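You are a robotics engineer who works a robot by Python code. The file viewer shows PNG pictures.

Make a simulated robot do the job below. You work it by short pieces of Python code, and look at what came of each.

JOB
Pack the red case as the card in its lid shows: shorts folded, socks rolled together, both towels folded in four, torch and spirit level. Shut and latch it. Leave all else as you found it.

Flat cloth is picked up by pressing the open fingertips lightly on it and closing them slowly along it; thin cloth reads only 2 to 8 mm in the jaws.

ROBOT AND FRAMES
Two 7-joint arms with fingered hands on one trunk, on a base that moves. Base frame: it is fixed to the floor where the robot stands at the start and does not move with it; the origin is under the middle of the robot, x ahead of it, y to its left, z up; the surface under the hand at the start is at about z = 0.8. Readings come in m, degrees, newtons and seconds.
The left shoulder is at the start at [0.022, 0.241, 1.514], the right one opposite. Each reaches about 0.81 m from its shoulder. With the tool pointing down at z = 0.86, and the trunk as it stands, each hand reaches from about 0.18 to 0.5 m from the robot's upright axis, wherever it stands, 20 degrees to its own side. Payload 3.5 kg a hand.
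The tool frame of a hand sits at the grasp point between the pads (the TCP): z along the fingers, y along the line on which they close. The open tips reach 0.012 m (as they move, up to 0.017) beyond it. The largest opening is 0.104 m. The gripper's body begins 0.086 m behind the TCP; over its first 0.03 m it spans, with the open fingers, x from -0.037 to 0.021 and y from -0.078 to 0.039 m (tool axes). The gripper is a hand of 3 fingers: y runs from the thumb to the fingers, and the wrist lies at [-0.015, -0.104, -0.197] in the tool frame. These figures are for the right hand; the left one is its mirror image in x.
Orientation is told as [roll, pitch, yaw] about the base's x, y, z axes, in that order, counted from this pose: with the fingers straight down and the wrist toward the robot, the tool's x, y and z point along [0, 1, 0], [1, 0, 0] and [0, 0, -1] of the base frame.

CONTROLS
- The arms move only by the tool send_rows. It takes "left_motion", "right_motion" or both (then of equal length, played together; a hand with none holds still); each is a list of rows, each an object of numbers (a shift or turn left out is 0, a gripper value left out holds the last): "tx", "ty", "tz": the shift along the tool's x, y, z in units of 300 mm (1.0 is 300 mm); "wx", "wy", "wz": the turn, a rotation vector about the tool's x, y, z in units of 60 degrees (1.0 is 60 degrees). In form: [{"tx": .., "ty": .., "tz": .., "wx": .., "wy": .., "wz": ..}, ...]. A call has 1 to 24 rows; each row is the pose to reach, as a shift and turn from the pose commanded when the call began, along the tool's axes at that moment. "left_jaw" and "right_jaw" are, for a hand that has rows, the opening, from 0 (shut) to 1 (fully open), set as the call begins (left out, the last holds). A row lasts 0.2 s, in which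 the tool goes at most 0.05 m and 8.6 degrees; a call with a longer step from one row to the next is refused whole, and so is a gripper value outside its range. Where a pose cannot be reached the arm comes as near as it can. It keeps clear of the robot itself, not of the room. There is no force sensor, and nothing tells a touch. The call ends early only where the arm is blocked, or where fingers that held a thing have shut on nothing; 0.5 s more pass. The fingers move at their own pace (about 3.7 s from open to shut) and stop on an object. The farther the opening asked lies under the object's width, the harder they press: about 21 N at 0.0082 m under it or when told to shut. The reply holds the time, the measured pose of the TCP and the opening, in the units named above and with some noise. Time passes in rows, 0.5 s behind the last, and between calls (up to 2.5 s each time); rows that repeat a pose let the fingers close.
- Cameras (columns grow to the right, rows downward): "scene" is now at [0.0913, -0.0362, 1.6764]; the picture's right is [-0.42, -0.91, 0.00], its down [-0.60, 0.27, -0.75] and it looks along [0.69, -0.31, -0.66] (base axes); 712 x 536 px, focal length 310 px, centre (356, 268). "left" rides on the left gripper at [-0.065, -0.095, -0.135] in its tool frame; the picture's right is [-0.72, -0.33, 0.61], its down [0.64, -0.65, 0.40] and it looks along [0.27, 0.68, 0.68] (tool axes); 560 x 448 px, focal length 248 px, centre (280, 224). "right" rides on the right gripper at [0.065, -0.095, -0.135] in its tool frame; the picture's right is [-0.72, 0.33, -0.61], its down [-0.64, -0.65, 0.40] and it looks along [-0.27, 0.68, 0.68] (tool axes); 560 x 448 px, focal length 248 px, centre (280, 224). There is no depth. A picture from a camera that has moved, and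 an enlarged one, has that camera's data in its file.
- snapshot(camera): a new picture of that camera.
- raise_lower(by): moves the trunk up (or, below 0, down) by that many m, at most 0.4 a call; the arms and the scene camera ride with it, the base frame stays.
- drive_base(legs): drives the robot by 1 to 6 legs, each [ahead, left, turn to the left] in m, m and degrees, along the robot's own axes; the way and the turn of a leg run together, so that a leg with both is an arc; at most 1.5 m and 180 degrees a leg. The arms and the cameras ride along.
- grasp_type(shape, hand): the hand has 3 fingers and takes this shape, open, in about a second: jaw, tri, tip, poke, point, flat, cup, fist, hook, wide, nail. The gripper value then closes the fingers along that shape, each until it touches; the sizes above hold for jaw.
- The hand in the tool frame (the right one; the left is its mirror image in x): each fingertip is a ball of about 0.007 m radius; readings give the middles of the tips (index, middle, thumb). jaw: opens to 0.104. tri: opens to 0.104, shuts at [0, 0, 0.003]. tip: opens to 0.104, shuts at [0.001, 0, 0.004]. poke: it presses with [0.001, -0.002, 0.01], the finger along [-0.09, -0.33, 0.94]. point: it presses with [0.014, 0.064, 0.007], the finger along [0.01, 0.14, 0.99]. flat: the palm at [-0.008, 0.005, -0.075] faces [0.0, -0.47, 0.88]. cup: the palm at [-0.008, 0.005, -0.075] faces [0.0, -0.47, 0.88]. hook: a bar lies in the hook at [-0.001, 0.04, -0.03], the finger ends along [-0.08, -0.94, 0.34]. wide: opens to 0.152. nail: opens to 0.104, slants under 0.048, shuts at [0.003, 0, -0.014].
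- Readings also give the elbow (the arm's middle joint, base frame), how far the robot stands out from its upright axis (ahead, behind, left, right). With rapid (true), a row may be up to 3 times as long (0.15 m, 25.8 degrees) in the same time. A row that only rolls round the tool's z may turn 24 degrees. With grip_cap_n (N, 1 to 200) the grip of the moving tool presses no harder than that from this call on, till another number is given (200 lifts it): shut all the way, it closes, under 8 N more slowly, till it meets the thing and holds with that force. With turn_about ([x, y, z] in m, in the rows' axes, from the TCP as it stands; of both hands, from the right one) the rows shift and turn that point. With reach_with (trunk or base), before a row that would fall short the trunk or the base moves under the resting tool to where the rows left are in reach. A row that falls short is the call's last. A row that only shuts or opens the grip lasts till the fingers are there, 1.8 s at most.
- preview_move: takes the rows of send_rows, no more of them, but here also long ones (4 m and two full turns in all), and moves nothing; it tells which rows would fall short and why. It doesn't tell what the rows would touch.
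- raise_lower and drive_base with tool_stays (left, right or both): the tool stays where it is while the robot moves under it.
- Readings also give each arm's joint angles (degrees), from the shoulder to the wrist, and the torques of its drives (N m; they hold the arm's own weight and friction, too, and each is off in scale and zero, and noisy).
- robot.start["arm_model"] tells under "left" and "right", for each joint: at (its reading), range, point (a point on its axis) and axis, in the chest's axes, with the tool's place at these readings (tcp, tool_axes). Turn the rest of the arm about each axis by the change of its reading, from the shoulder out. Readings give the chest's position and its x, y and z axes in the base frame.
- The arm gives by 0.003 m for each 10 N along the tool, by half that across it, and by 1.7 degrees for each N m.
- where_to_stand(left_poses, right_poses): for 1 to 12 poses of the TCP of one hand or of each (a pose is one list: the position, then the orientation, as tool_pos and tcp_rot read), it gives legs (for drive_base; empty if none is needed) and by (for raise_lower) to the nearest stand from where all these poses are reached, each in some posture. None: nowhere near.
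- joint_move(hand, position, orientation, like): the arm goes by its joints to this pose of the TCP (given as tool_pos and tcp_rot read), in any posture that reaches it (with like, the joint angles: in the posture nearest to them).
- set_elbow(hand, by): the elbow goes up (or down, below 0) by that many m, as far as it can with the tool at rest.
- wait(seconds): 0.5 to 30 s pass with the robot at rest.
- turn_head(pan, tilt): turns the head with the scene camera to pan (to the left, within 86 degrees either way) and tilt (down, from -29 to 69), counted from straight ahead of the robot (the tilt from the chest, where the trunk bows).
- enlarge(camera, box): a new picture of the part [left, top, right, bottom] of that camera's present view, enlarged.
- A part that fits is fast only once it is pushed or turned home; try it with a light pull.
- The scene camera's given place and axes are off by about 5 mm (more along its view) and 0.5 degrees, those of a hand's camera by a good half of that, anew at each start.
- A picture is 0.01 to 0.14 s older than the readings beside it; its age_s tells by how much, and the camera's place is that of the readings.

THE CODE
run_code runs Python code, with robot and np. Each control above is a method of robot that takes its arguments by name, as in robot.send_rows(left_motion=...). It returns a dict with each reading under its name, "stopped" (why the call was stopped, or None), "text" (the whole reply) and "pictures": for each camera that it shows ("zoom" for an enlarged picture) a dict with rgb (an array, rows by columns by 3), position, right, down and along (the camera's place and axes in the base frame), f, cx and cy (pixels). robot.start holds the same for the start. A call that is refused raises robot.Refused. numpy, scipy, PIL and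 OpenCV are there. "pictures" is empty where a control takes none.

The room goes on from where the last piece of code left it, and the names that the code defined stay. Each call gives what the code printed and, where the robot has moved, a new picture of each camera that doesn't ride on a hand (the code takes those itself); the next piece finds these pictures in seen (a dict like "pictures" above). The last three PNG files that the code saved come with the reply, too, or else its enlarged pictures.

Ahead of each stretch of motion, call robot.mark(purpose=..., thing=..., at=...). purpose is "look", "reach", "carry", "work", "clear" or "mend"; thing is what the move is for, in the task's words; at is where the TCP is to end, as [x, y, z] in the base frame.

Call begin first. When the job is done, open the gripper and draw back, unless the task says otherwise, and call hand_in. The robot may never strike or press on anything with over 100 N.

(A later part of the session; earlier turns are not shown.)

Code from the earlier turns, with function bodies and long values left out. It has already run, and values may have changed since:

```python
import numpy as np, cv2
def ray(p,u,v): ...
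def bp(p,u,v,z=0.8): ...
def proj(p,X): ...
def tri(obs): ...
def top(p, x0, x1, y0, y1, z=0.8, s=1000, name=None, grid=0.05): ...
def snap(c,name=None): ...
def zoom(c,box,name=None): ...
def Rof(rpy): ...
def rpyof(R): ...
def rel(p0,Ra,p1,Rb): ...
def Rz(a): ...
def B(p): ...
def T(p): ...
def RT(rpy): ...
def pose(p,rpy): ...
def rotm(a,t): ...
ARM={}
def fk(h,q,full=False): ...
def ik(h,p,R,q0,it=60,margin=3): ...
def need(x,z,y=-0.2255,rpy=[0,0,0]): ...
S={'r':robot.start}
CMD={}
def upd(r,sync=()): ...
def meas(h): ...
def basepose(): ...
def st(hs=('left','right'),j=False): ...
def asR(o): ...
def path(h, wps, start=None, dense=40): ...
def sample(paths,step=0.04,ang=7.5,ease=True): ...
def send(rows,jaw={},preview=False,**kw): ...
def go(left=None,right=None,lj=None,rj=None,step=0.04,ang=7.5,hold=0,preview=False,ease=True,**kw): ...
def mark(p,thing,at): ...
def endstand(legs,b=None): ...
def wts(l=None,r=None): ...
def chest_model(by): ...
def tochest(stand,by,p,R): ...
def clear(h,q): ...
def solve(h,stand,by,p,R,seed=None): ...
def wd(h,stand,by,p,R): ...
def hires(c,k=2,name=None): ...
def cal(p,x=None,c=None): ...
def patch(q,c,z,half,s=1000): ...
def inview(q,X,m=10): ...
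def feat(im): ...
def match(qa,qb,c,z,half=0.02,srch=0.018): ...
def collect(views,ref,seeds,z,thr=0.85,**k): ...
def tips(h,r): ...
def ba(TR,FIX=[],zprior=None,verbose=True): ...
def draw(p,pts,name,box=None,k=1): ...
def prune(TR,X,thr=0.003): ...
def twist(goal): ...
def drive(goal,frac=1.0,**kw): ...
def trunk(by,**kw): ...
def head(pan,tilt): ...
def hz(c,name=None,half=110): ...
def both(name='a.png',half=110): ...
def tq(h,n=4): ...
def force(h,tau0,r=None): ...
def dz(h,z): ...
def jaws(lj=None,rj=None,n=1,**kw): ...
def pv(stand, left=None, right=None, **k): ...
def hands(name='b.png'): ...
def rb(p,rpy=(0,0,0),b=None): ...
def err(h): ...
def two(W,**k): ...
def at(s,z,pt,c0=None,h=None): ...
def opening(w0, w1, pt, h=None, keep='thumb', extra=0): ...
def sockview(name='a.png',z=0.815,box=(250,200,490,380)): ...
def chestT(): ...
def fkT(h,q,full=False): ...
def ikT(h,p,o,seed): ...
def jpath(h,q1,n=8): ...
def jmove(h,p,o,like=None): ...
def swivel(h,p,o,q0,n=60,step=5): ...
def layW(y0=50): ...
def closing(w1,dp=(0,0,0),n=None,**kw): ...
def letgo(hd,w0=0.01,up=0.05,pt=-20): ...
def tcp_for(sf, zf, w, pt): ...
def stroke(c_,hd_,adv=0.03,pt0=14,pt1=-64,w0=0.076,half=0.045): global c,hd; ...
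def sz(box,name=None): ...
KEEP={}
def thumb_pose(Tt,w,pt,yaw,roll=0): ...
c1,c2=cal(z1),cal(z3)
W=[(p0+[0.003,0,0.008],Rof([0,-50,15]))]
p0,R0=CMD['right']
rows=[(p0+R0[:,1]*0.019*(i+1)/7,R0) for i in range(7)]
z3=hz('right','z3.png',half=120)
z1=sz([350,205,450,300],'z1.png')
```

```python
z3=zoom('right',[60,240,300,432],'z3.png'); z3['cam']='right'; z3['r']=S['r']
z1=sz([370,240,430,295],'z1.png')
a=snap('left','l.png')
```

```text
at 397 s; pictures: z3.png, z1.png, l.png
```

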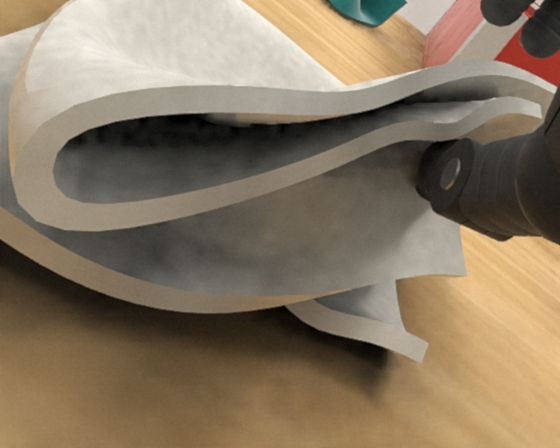

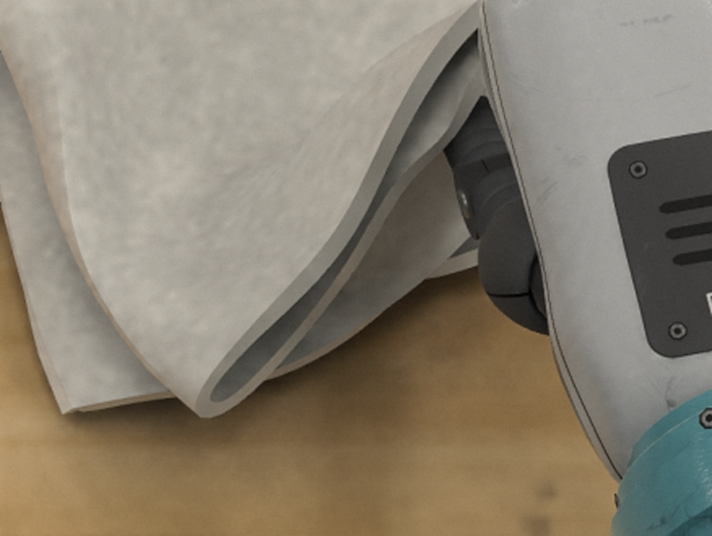

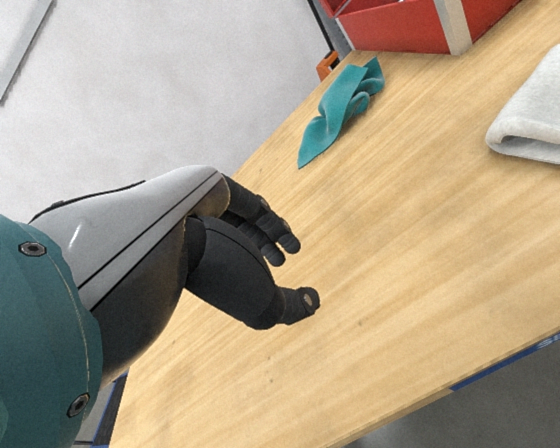

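```python
c1,c2=cal(z1),cal(z3)
print('4th corner',bp(c2,420,361,0.802),'curl',bp(c2,320,330,0.802),bp(c1,440,276,0.803))
print('B',bp(c1,62,412,0.804))
for z in (0.81,0.82,0.83): print('3rd corner',bp(c2,465,274,z))
print('3rd/4th crossing',tri([(c1,425,280),(c2,285,307)]))
print('A',tri([(c1,205,417),(c2,20,200)]))
z4=zoom('left',[460,80,560,180],'z4.png')
```

```text
4th corner [ 0.4327 -0.0389  0.802 ] curl [ 0.4175 -0.0088  0.802 ] [ 0.4108 -0.0082  0.803 ]
B [0.3742 0.0803 0.804 ]
3rd corner [ 0.4778 -0.0507  0.81  ]
3rd corner [ 0.4509 -0.0405  0.82  ]
3rd corner [ 0.424  -0.0302  0.83  ]
3rd/4th crossing (array([ 0.407 , -0.0003,  0.8078]), [array([-14.7,  -0.5]), array([12.8,  8.5])])
A (array([0.3634, 0.0492, 0.8234]), [array([ 2.8, -1.7]), array([-6.3, -0.6])])
at 397 s; pictures: z4.png
```

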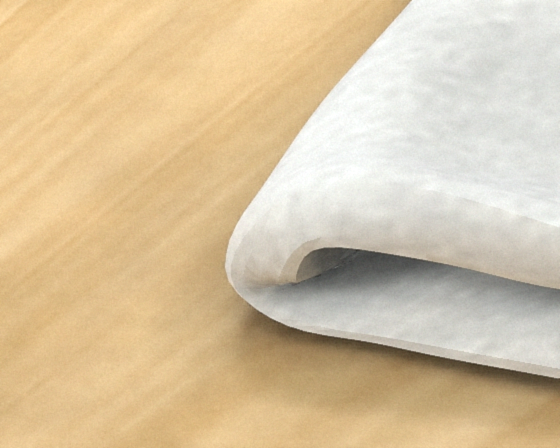

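```python
p0,R0=CMD['right']
go(right=[(p0+[0.0,0,0.02],R0)],step=0.008)
st(('right',))
z3=zoom('right',[60,240,300,432],'z3.png'); z3['cam']='right'; z3['r']=S['r']
z1=sz([350,205,450,300],'z1.png')
```

```text
right T [ 0.4382 -0.0062  0.891 ] rpy [  0.2 -50.1   9.9] err mm [-0.7  0.   0.4] w 0.0399
t 397.9 base [-0.0554  0.109  -0.2   ] chest z 1.288
at 398 s; pictures: scene, z3.png, z1.png
```

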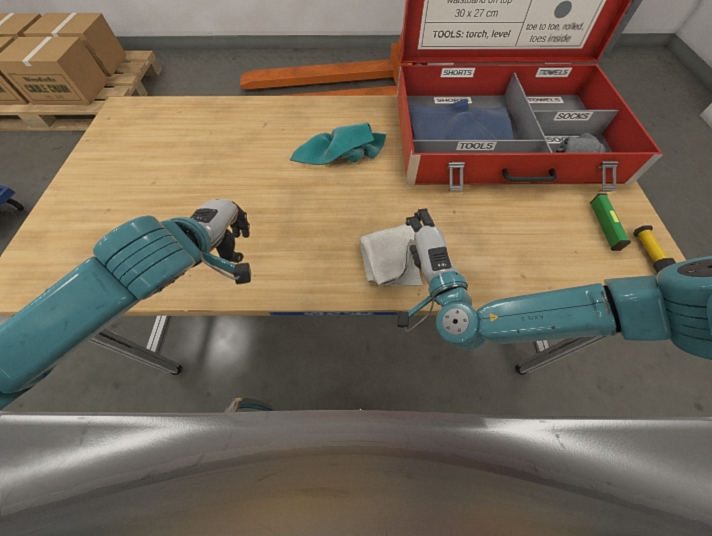

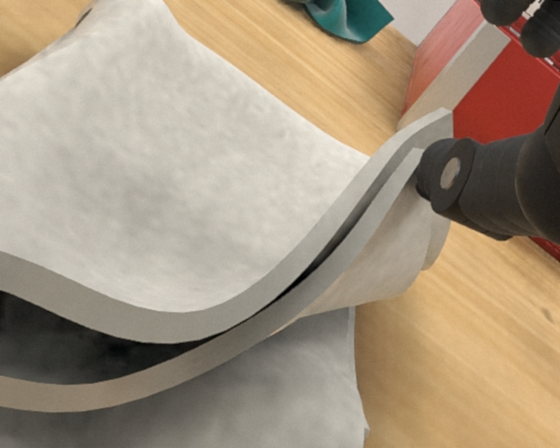

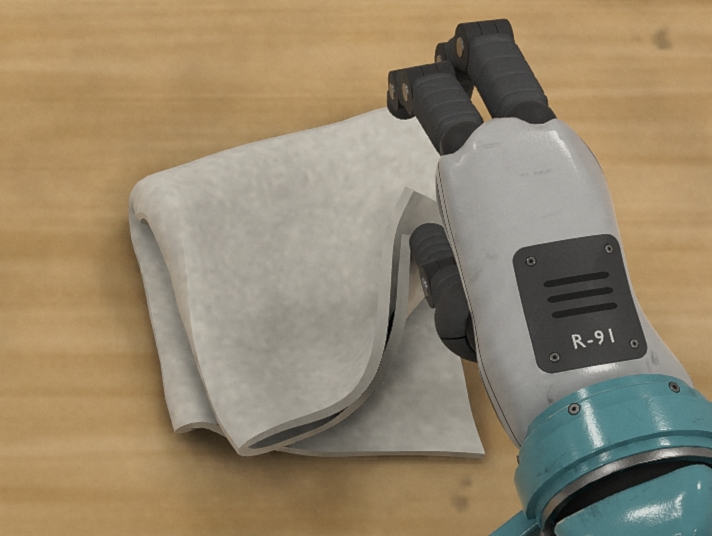

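```python
tt=tips('right',S['r'])[2]; print(tt)
W=[thumb_pose(tt+[0.003,0.003,-0.007],0.04,-18,10)]
go(right=W,step=0.012,ang=6)
z2=hz('right','z2.png',half=90)
z1=sz([350,205,450,300],'z1.png')
st(('right',))
```

```text
[ 0.4225 -0.0083  0.8674]
right T [ 0.451  -0.0009  0.8724] rpy [  0.1 -18.1  10. ] err mm [-0.3 -0.1  0.3] w 0.0399
t 400.1 base [-0.0554  0.109  -0.2   ] chest z 1.2877
at 400 s; pictures: scene, z2.png, z1.png
```

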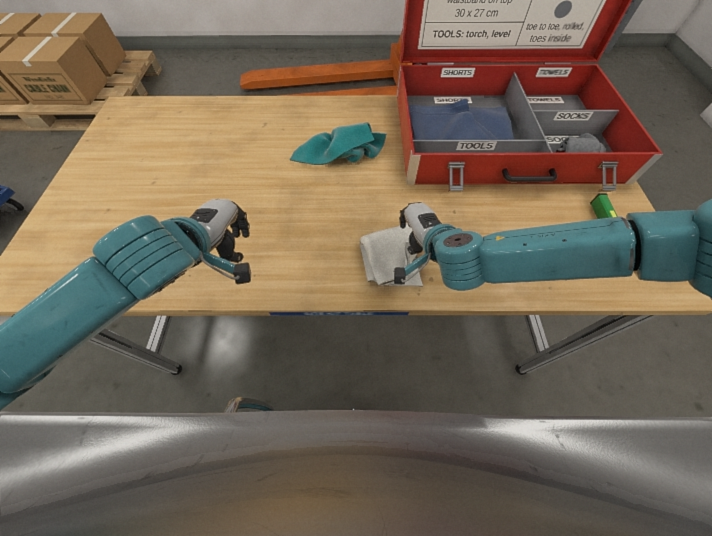

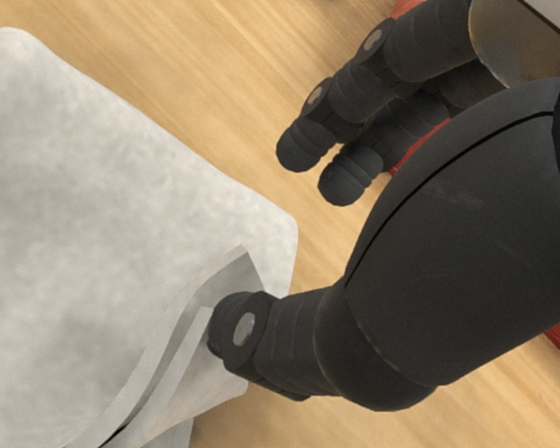

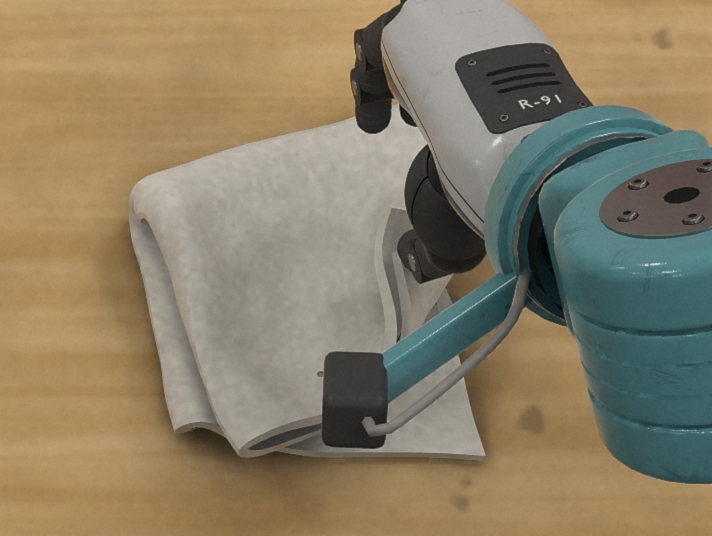

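```python
c1,c2=cal(z1),cal(z2)
print('1st corner',tri([(c1,391,208),(c2,243,245)]))
print('2nd corner',tri([(c1,393,246),(c2,203,308)]))
print('right edge',tri([(c1,450,285),(c2,245,392)]))
print(tips('right',S['r']))
print('3rd corner',bp(c1,485,458,0.808),'B',bp(c1,176,432,0.808),'A',bp(c1,243,455,0.82),'kink',bp(c1,140,185,0.83))
```

```text
1st corner (array([0.4384, 0.0054, 0.8681]), [array([-3.6, -0.7]), array([3.4, 4.4])])
2nd corner (array([0.4343, 0.001 , 0.848 ]), [array([-0.3, -0.1]), array([0.2, 0.4])])
right edge (array([ 0.4116, -0.0153,  0.8594]), [array([-4.9, -5.2]), array([ 0.7, 13.3])])
[[ 0.4766  0.0099  0.8766]
 [ 0.479  -0.0071  0.8768]
 [ 0.4254 -0.0048  0.8608]]
3rd corner [ 0.3631 -0.0347  0.808 ] B [0.3738 0.0842 0.808 ] A [0.3579 0.0595 0.82  ] kink [0.4757 0.0983 0.83  ]
at 400 s; pictures: none, as the robot has not moved
```

```python
tt=tips('right',S['r'])[2]
rows=[]
for i in range(10):
    w=max(0.0,0.04-0.0056*(i+1)); pt=min(8,-18+6.5*(i+1)); f=min(1,(i+1)/6)
    rows.append(thumb_pose(tt+np.array([0.001,0.003,0])*f,w,pt,12))
send({'right':rows},{'right':0.0},grip_cap_n=14)
z2=hz('right','z2.png',half=90)
z1=sz([350,205,450,300],'z1.png')
st(('right',))
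```

```text
right T [0.435  0.0003 0.8627] rpy [-0.   8.  12.1] err mm [-0.1  0.2  0.1] w 0.0
t 402.5 base [-0.0554  0.109  -0.2   ] chest z 1.2875
at 403 s; pictures: scene, z2.png, z1.png
```

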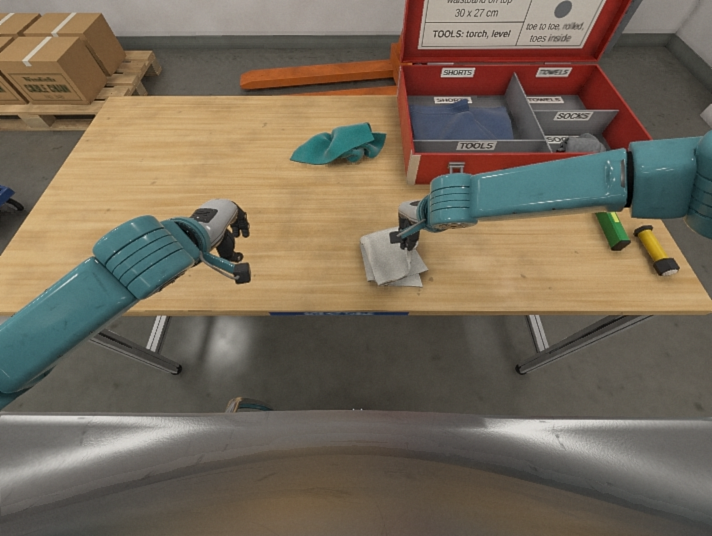

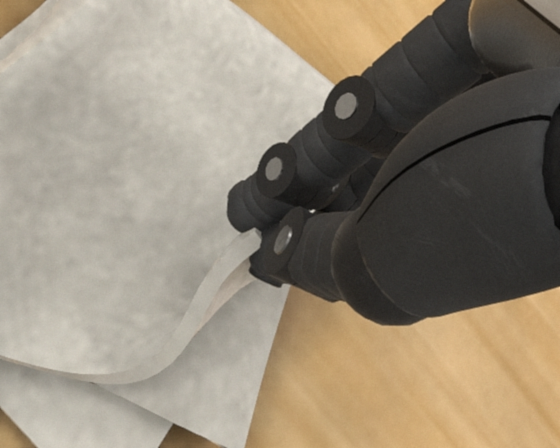

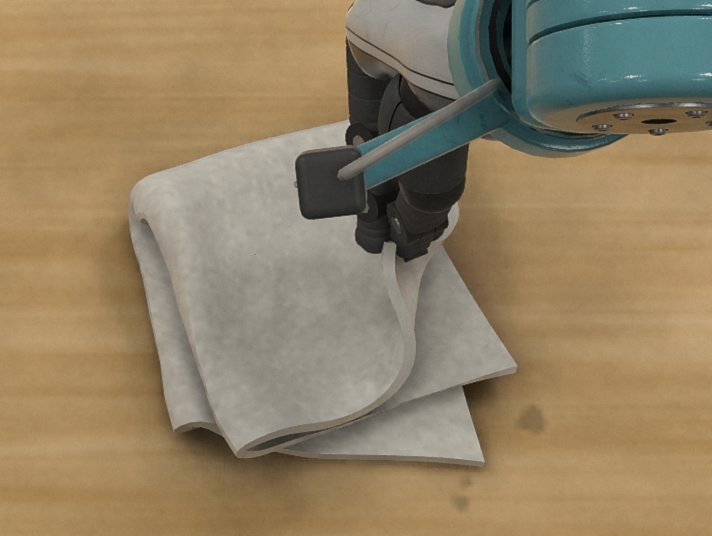

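```python
mark('work','white towel',[0.362,-0.03,0.835])
W=[([0.415,-0.025,0.862],[0,-12,22]),([0.385,-0.035,0.85],[0,-30,28]),([0.362,-0.028,0.838],[0,-42,25])]
print(go(right=W,preview=True))
go(right=W,step=0.012,ang=6)
z2=hz('right','z2.png',half=170)
z1=sz([350,215,450,310],'z1.png')
st(('right',),j=True)
```

```text
every row is in reach
right T [ 0.3617 -0.0285  0.8384] rpy [ -0.2 -42.2  25.3] err mm [-0.3 -0.5  0.4] w 0.0
   q [40.8, 46.9, -103.1, 100.3, -70.7, -53.9, 127.7] tq [8.63, 3.82, 4.23, 3.9, -0.41, -0.51, 0.07] elbow [ 0.1189 -0.333   1.099 ]
t 405.4 base [-0.0554  0.109  -0.2   ] chest z 1.2864
at 405 s; pictures: scene, z2.png, z1.png
```

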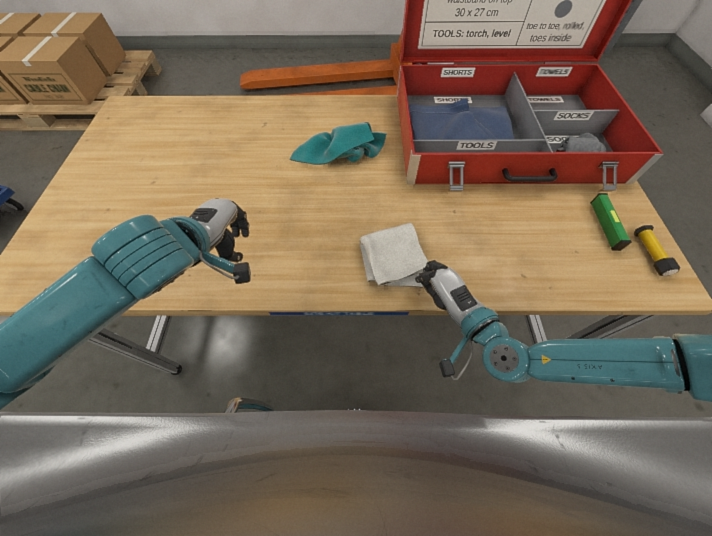

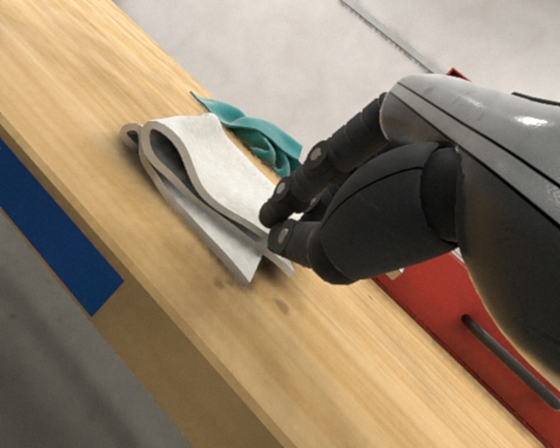

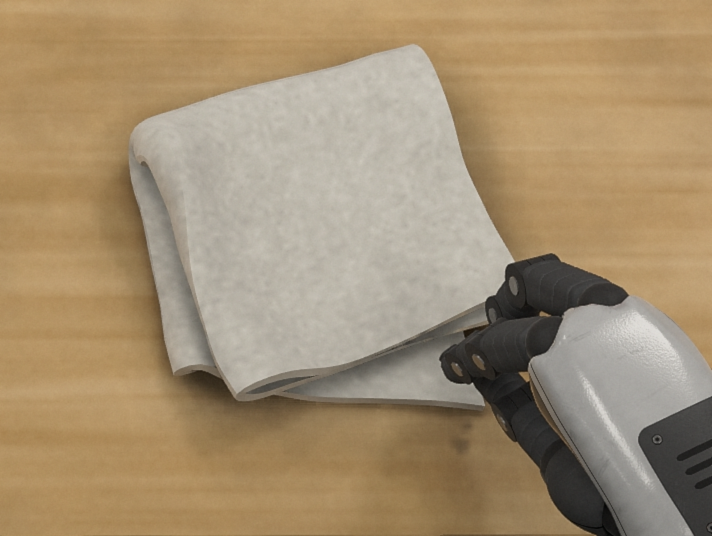

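```python
z2=zoom('right',[120,205,300,349],'z2.png'); z2['cam']='right'; z2['r']=S['r']
z1=sz([355,250,435,305],'z1.png')
```

```text
at 405 s; pictures: z2.png, z1.png
```

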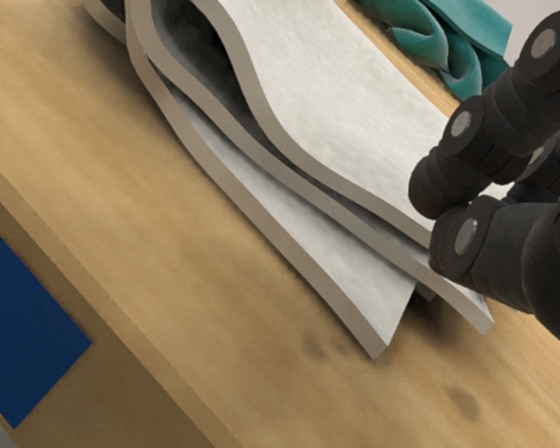

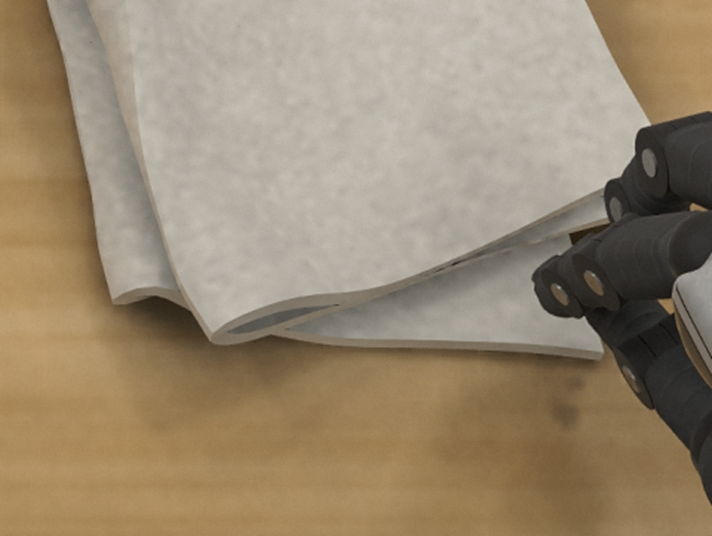

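```python
c1,c2=cal(z1),cal(z2)
print('3rd',tri([(c1,602,356),(c2,378,352)]))
for z in (0.802,0.804): print('4th',bp(c2,428,302,z),'2nd',bp(c2,484,334,z))
z3=zoom('right',[90,150,230,262],'z3.png'); z3['cam']='right'; z3['r']=S['r']
z4=sz([350,212,450,300],'z4.png')
top(cal(z4),0.33,0.55,-0.10,0.13,z=0.81,s=3500,name='t.png',grid=0.02)
```

```text
3rd (array([ 0.3619, -0.0342,  0.804 ]), [array([-1.4,  0.4]), array([1.4, 0.7])])
4th [ 0.413  -0.0333  0.802 ] 2nd [ 0.4289 -0.0513  0.802 ]
4th [ 0.407  -0.0334  0.804 ] 2nd [ 0.4225 -0.0509  0.804 ]
at 405 s; pictures: z3.png, z4.png, t.png
```

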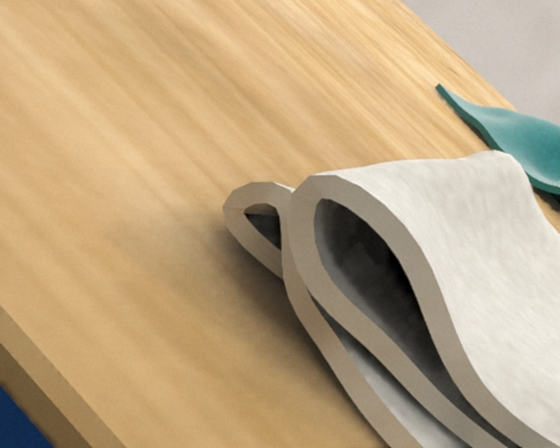

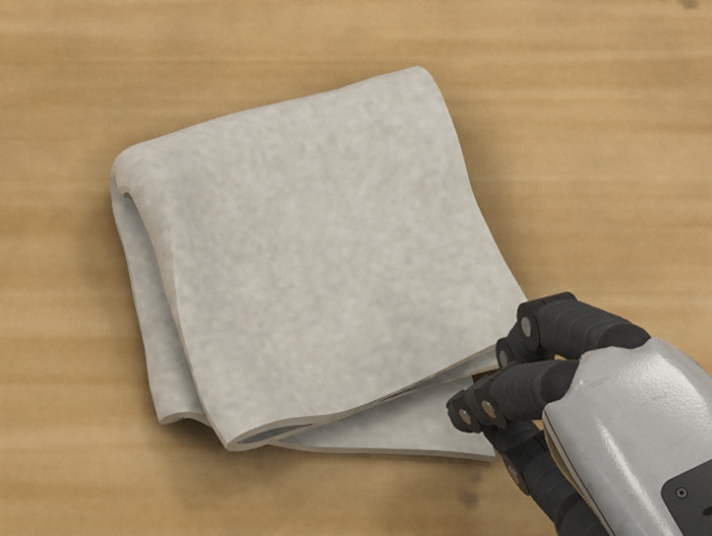

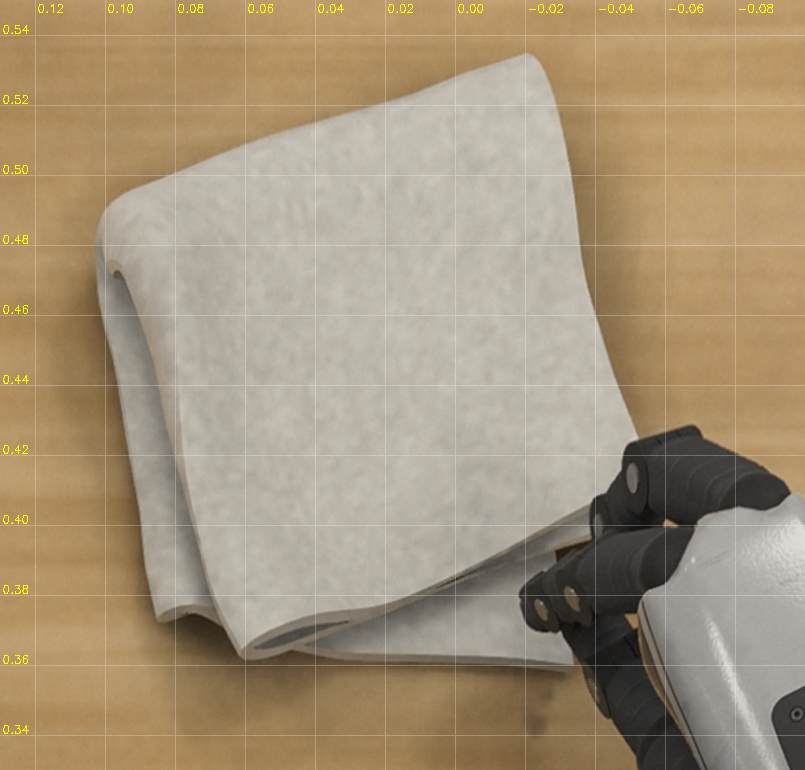

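```python
mark('clear','white towel',[0.40,0.0,0.95])
go(right=[([0.36,-0.03,0.87],[0,-35,22]),([0.40,0.0,0.95],[0,-15,10])],rj=0.04,step=0.03)
r=robot.set_elbow(hand='right',by=-0.15); upd(r)
st(j=True)
z4=sz([350,212,450,300],'z4.png')
z1=sz([280,105,400,185],'z1.png')
```

```text
left T [0.3679 0.3163 0.9604] rpy [ -0.  -10.3   0.4] err mm [-0.6  0.   0.4] w 0.0309
   q [17.4, 43.9, -37.6, 133.2, 6.5, -80.6, 54.1] tq [6.16, 4.05, 3.54, 3.61, -0.55, 0.53, 0.02] elbow [0.0651 0.5461 1.068 ]
right T [0.3984 0.0001 0.9493] rpy [  0.1 -14.9  10.2] err mm [-1.6  0.1 -0.7] w 0.0393
   q [17.1, 23.3, -38.4, 123.1, -2.3, -74.1, 37.1] tq [9.11, 0.51, 3.91, 5.78, -0.29, 0.52, 0.03] elbow [ 0.0739 -0.2349  1.014 ]
t 409.4 base [-0.0554  0.109  -0.2   ] chest z 1.2874
at 409 s; pictures: scene, z4.png, z1.png
```

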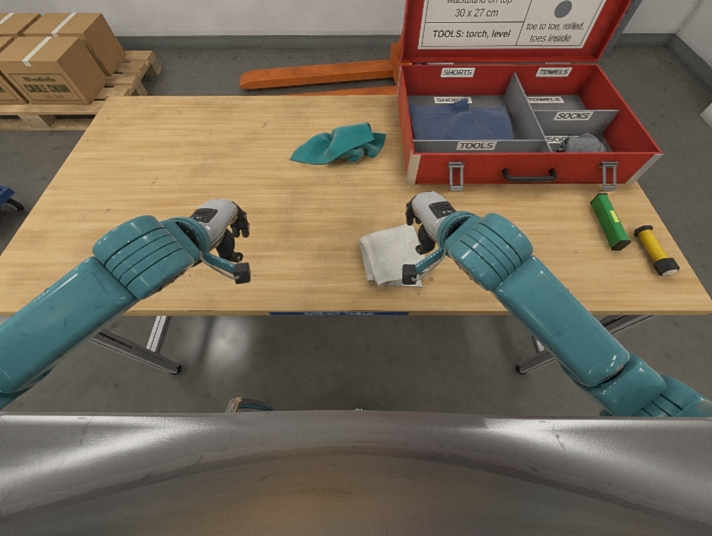

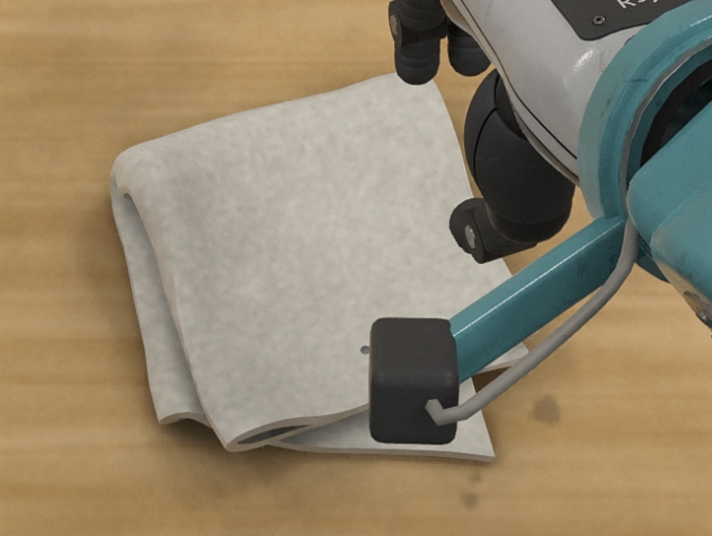

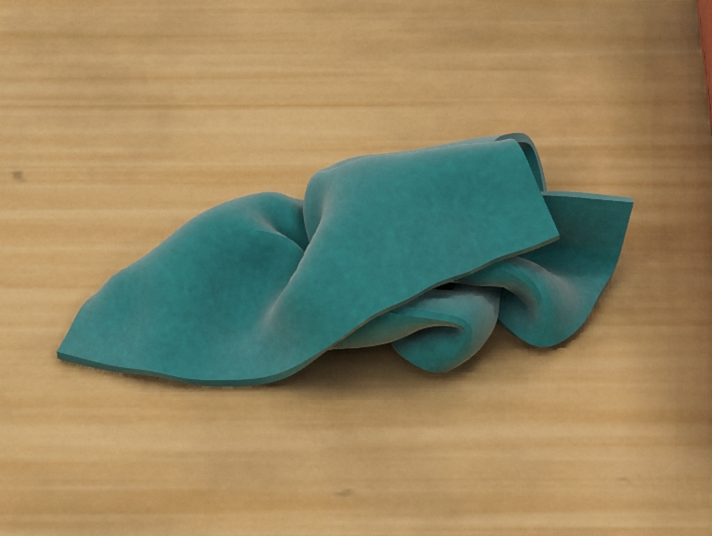

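```python
KEEP['teal_a']=z1
mark('reach','teal towel',[0.79,0.18,0.83])
drive((0.195,0.19,0))
z2=sz([270,170,450,290],'z2.png')
a,b=hands('b.png')
```

```text
left T [0.6208 0.3976 0.9599] rpy [  0.  -10.2   0.6] err mm [0. 0. 0.] w 0.0309
right T [0.6532 0.0814 0.949 ] rpy [  0.1 -15.   10.4] err mm [0. 0. 0.] w 0.0393
t 411.6 base [0.195  0.1909 0.4   ] chest z 1.2874
at 412 s; pictures: scene, z2.png, b.png
```

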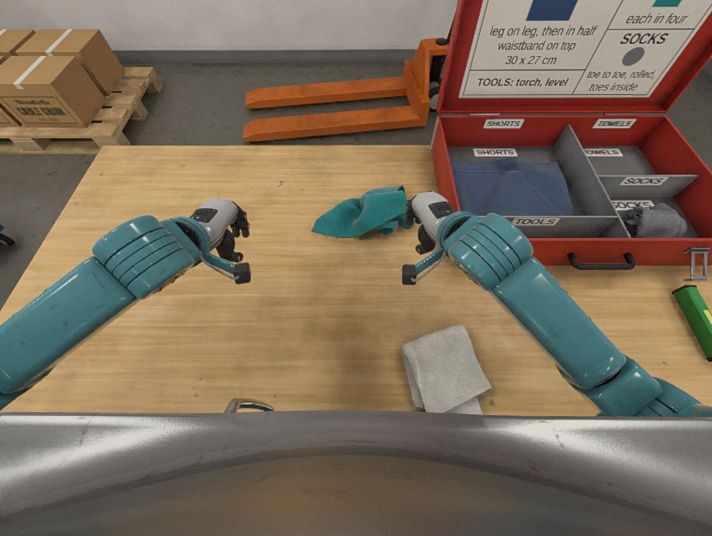

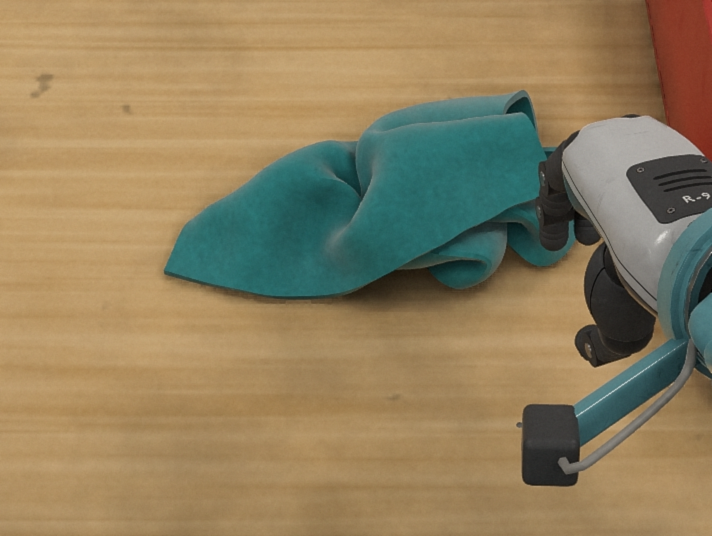

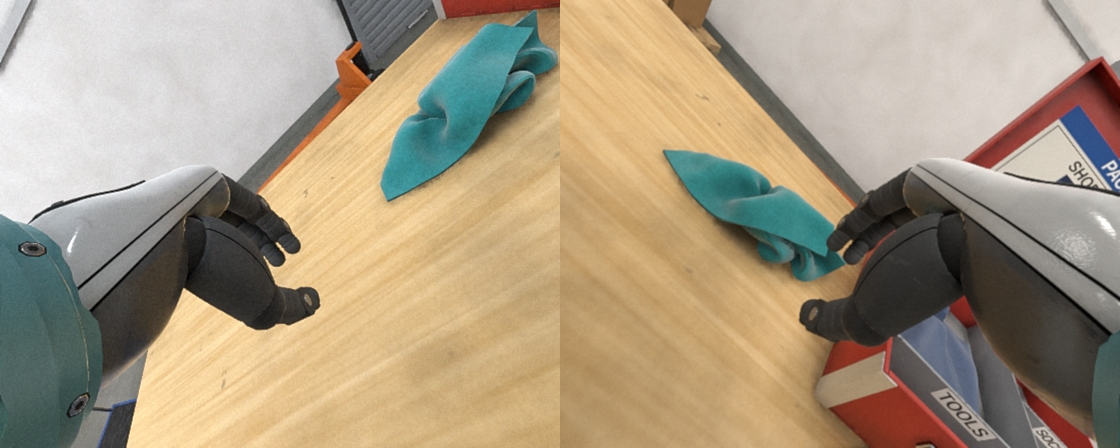

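```python
def hzb(c,box,name=None):
    p=zoom(c,box,name); p['cam']=c; p['r']=S['r']; return p
za=hzb('left',[330,0,560,210],'za.png')
zb=hzb('right',[95,135,300,299],'zb.png')
```

```text
at 412 s; pictures: za.png, zb.png
```

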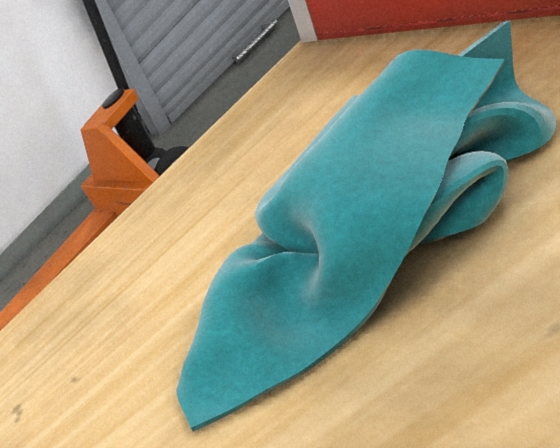

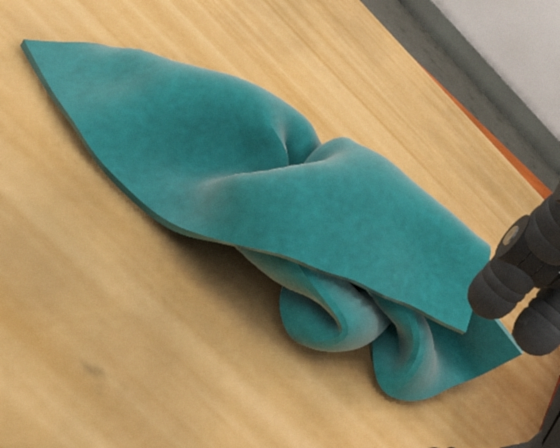

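```python
c0,c1,ca,cb=cal(KEEP['teal_a']),cal(z2),cal(za),cal(zb)
print('C1',tri([(c0,58,354),(c1,165,271),(ca,191,427),(cb,24,41)]))
print('C2',tri([(c0,559,237),(ca,503,60),(cb,467,331)]))
print('C3',tri([(c0,633,202),(ca,509,22),(cb,522,354)]))
print('top back',tri([(c0,517,140),(c1,527,114),(ca,405,52)]))
print('lobe top right',tri([(c0,540,280),(ca,520,105),(cb,425,325)]))
print('C1 side',tri([(c0,85,303),(c1,186,222),(ca,178,388)]))
print('near edge',bp(c1,250,296,0.806),bp(c1,330,296,0.806))
```

```text
C1 (array([0.7682, 0.3019, 0.8043]), [array([ 1. , -3.3]), array([-0.3, -1.1]), array([0.9, 1.7]), array([-2.1,  0.9])])
C2 (array([0.7983, 0.0633, 0.8478]), [array([ 0.1, -4.8]), array([0.8, 0.5]), array([-2.3,  2.2])])
C3 (array([0.8328, 0.0268, 0.8396]), [array([-0.1, -2.2]), array([0.2, 0. ]), array([-1.1,  1.2])])
top back (array([0.8323, 0.0833, 0.8723]), [array([-0. , -1.4]), array([0.6, 1.5]), array([-1.2,  0.4])])
lobe top right (array([0.7814, 0.0765, 0.8376]), [array([-9.4, -5.3]), array([-7.3, -6.1]), array([-4.2, 17.2])])
C1 side (array([0.7993, 0.2906, 0.8101]), [array([ 2.3, -6. ]), array([-0.2,  2.3]), array([-0. ,  2.6])])
near edge [0.7477 0.2483 0.806 ] [0.7481 0.1998 0.806 ]
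at 412 s; pictures: none, as the robot has not moved
```

```python
PL=np.array([0.7785,0.277])
mark('reach','teal towel',[*PL,0.812])
go(left=[([0.75,0.30,0.88],[0,-5,-20]),([*PL,0.845],[0,-2,-20]),([*PL,0.822],[0,-2,-20])],lj=0.034,step=0.035)
go(left=dz('left',0.8115),step=0.005)
st(('left',),j=True)
za=hz('left','za.png',half=110)
```

```text
left T [0.7788 0.2767 0.815 ] rpy [  0.   -2.4 -19.9] err mm [ 0.3 -0.3  3.5] w 0.0344
   q [43.2, 12.3, -51.3, 61.9, 23.4, -45.3, 21.5] tq [8.67, -0.53, 1.88, 2.21, 0.06, -0.05, -0.02] elbow [0.4451 0.4726 1.065 ]
t 415.2 base [0.1954 0.191  0.4   ] chest z 1.2876
at 415 s; pictures: scene, za.png
```

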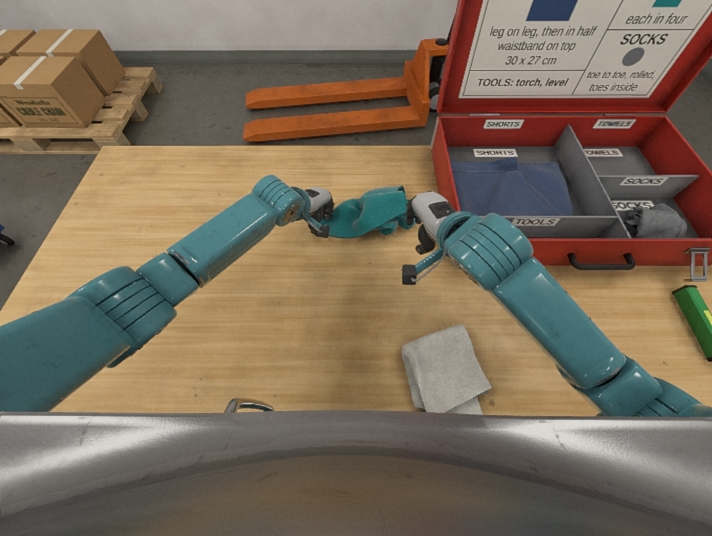

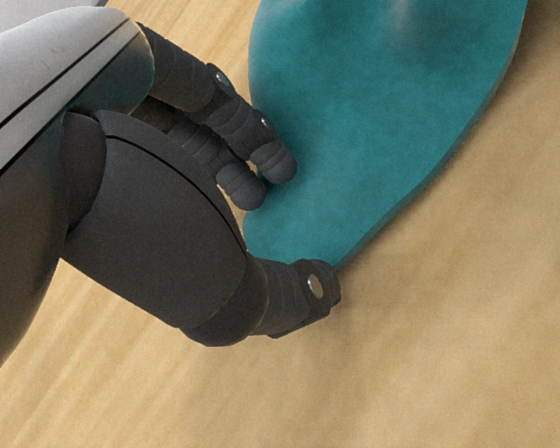

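```python
mark('work','teal towel',[0.72,0.42,0.83])
send({'left':[(CMD['left'][0]+[0,0,0.0005],CMD['left'][1])]*9},{'left':0},grip_cap_n=18)
za=hz('left','za.png',half=110)
st(('left',))
go(left=[([0.775,0.29,0.826],[0,-2,-20]),([0.74,0.41,0.832],[0,-5,-15])],step=0.015)
st(('left',))
zb=hz('left','zb.png',half=170)
z2=sz([230,170,410,290],'z2.png')
```

```text
left T [0.7787 0.2763 0.8158] rpy [ -0.1  -2.3 -19.9] err mm [ 0.2 -0.7  3.8] w 0.0
t 419.1 base [0.1954 0.191  0.4   ] chest z 1.2874
left T [0.7395 0.4104 0.8321] rpy [  0.1  -5.1 -15.2] err mm [-0.5  0.4  0.1] w 0.0
t 421.7 base [0.1954 0.191  0.4   ] chest z 1.2872
at 422 s; pictures: scene, za.png, zb.png, z2.png
```

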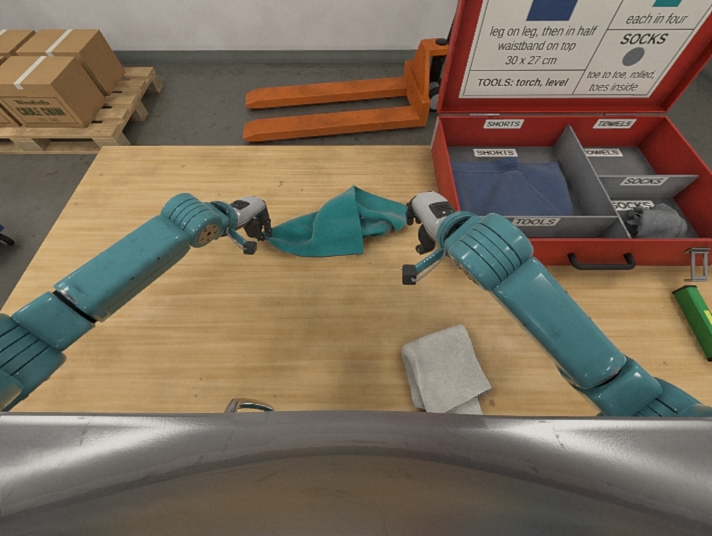

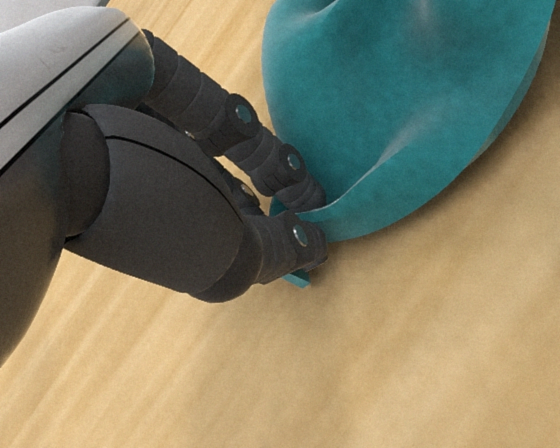

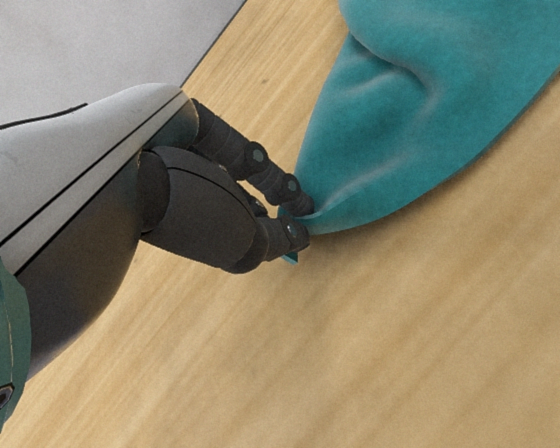

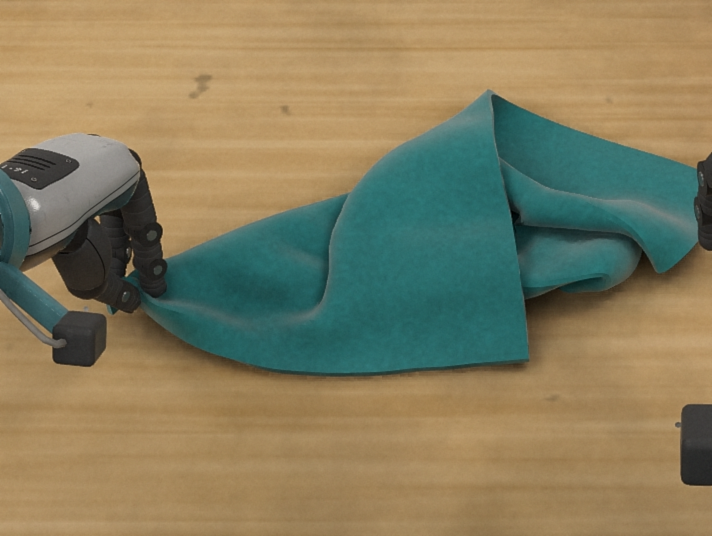

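```python
c1=cal(z2)
C2=bp(c1,528,360,0.806); e=bp(c1,440,369,0.806); s_=bp(c1,522,290,0.812)
print(C2,e,s_)
zb=hzb('right',[20,110,300,334],'zb.png')
```

```text
[0.7025 0.1758 0.806 ] [0.6958 0.2272 0.806 ] [0.7486 0.1794 0.812 ]
at 422 s; pictures: zb.png
```

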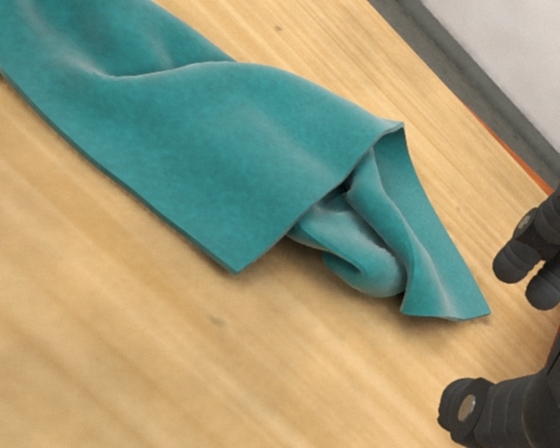

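```python
PR=np.array([0.7155,0.1995])
mark('reach','teal towel',[*PR,0.812])
go(right=[([0.70,0.175,0.88],[0,-6,8]),([*PR,0.845],[0,-3,8]),([*PR,0.822],[0,-3,8])],rj=0.03,step=0.035)
go(right=dz('right',0.8118),step=0.005)
st(('right',),j=True)
za=hz('right','za.png',half=110)
mark('work','teal towel',[*PR,0.812])
send({'right':[(CMD['right'][0]+[0,0,0.0005],CMD['right'][1])]*9},{'right':0},grip_cap_n=18)
zb=hz('right','zb.png',half=110)
st(('right',))
```

```text
right T [0.7157 0.1998 0.8147] rpy [ 0.2 -3.3  7.8] err mm [0.2 0.3 2.9] w 0.0313
   q [32.0, -1.2, -48.4, 70.6, -7.3, -59.8, 45.1] tq [10.7, -5.11, 1.46, 4.46, 0.08, 0.03, 0.05] elbow [ 0.4015 -0.0239  1.029 ]
t 424.9 base [0.1954 0.191  0.4   ] chest z 1.2874
right T [0.7152 0.1994 0.8155] rpy [ 0.2 -3.3  7.8] err mm [-0.3 -0.1  3.2] w 0.0
t 428.6 base [0.1954 0.191  0.4   ] chest z 1.2873
at 429 s; pictures: scene, za.png, zb.png
```

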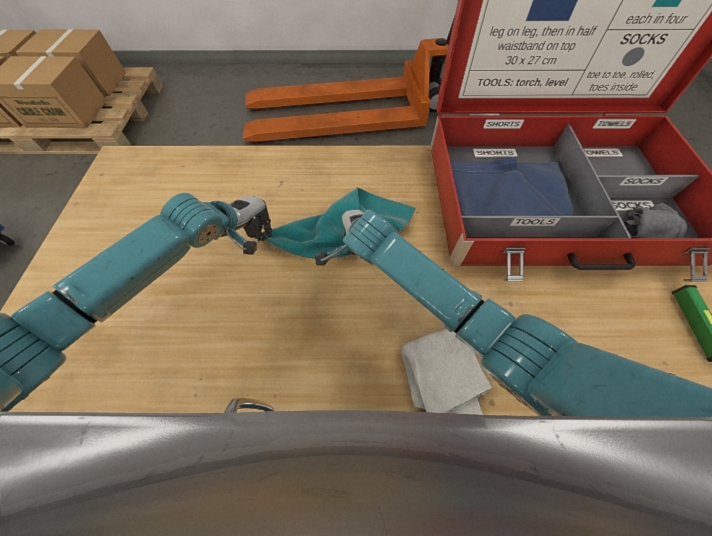

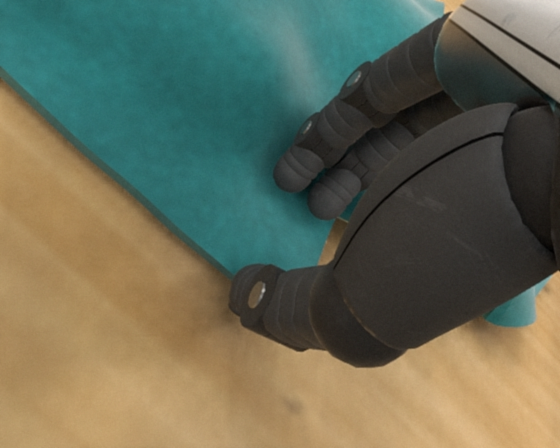

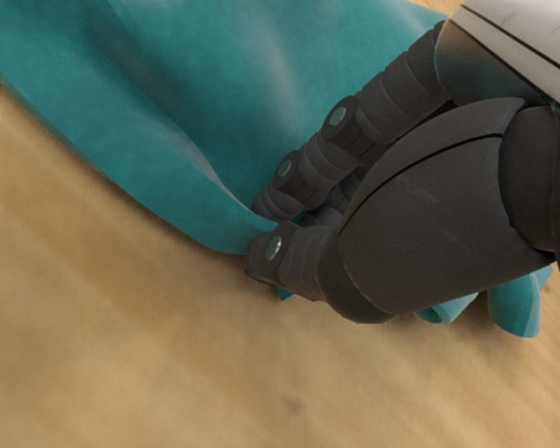

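```python
mark('work','teal towel',[0.78,0.22,1.10])
L=[([0.742,0.405,0.87],[0,-5,-10]),([0.76,0.37,0.97],[0,-15,-5]),([0.79,0.325,1.10],[0,-30,0])]
R_=[([0.725,0.199,0.865],[0,-5,6]),([0.755,0.163,0.97],[0,-15,3]),([0.79,0.117,1.10],[0,-30,0])]
print(go(left=L,right=R_,preview=True))
go(left=L,right=R_,step=0.028)
st(j=True)
z2=sz([240,110,450,270],'z2.png')
a,b=hands('b.png')
```

```text
every row is in reach
left T [0.7885 0.3254 1.1   ] rpy [  0.1 -29.9  -0.1] err mm [-1.5  0.4  0. ] w 0.0
   q [44.9, 23.0, -40.5, 111.6, -1.0, -77.3, 45.6] tq [11.81, 0.34, 4.01, 3.48, -0.6, 0.66, 0.02] elbow [0.4449 0.5308 1.084 ]
right T [0.7893 0.1166 1.1009] rpy [ -0.3 -30.1   0.1] err mm [-0.7 -0.4  0.9] w 0.0
   q [47.0, 12.7, -44.6, 106.3, -8.6, -80.7, 46.7] tq [15.19, -2.52, 4.82, 5.02, -0.5, 0.37, 0.05] elbow [ 0.4618 -0.0977  1.081 ]
t 431.7 base [0.1954 0.191  0.4   ] chest z 1.2872
at 432 s; pictures: scene, z2.png, b.png
```

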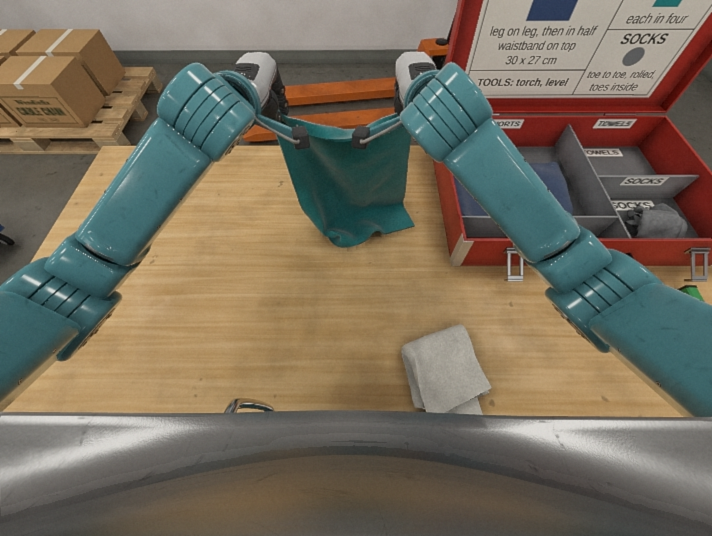

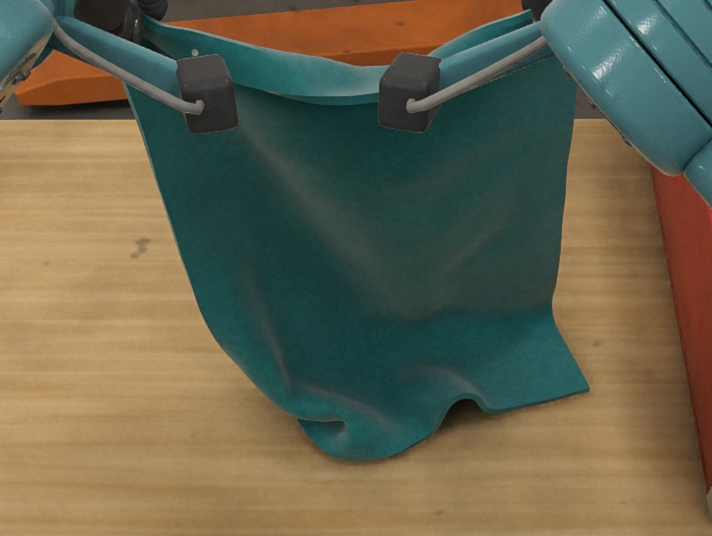

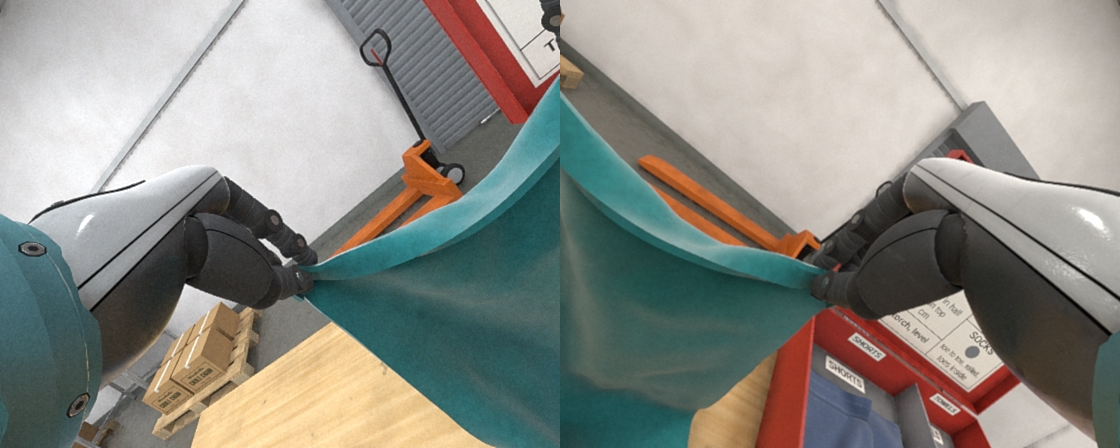

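```python
L=[([0.83,0.327,1.215],[0,-45,0])]; R_=[([0.83,0.114,1.215],[0,-45,0])]
print(go(left=L,right=R_,preview=True))
go(left=L,right=R_,step=0.028)
st(j=True)
z2=sz([240,60,470,260],'z2.png')
a,b=hands('b.png')
```

```text
every row is in reach
left T [0.8286 0.3269 1.215 ] rpy [  0.3 -44.9  -0.2] err mm [-1.4 -0.1  0. ] w 0.0
   q [54.3, 21.6, -38.8, 109.2, -5.1, -71.8, 44.7] tq [12.56, 0.74, 4.24, 2.89, -0.59, 0.74, 0.06] elbow [0.4772 0.5241 1.12  ]
right T [0.8297 0.1137 1.2163] rpy [  0.3 -45.3  -0.3] err mm [-0.3 -0.3  1.3] w 0.0
   q [55.7, 11.3, -42.0, 104.2, -13.0, -74.5, 45.5] tq [16.27, -0.83, 4.68, 4.54, -0.52, 0.55, 0.09] elbow [ 0.4916 -0.0916  1.117 ]
t 434.7 base [0.1954 0.191  0.4   ] chest z 1.2877
at 435 s; pictures: scene, z2.png, b.png
```

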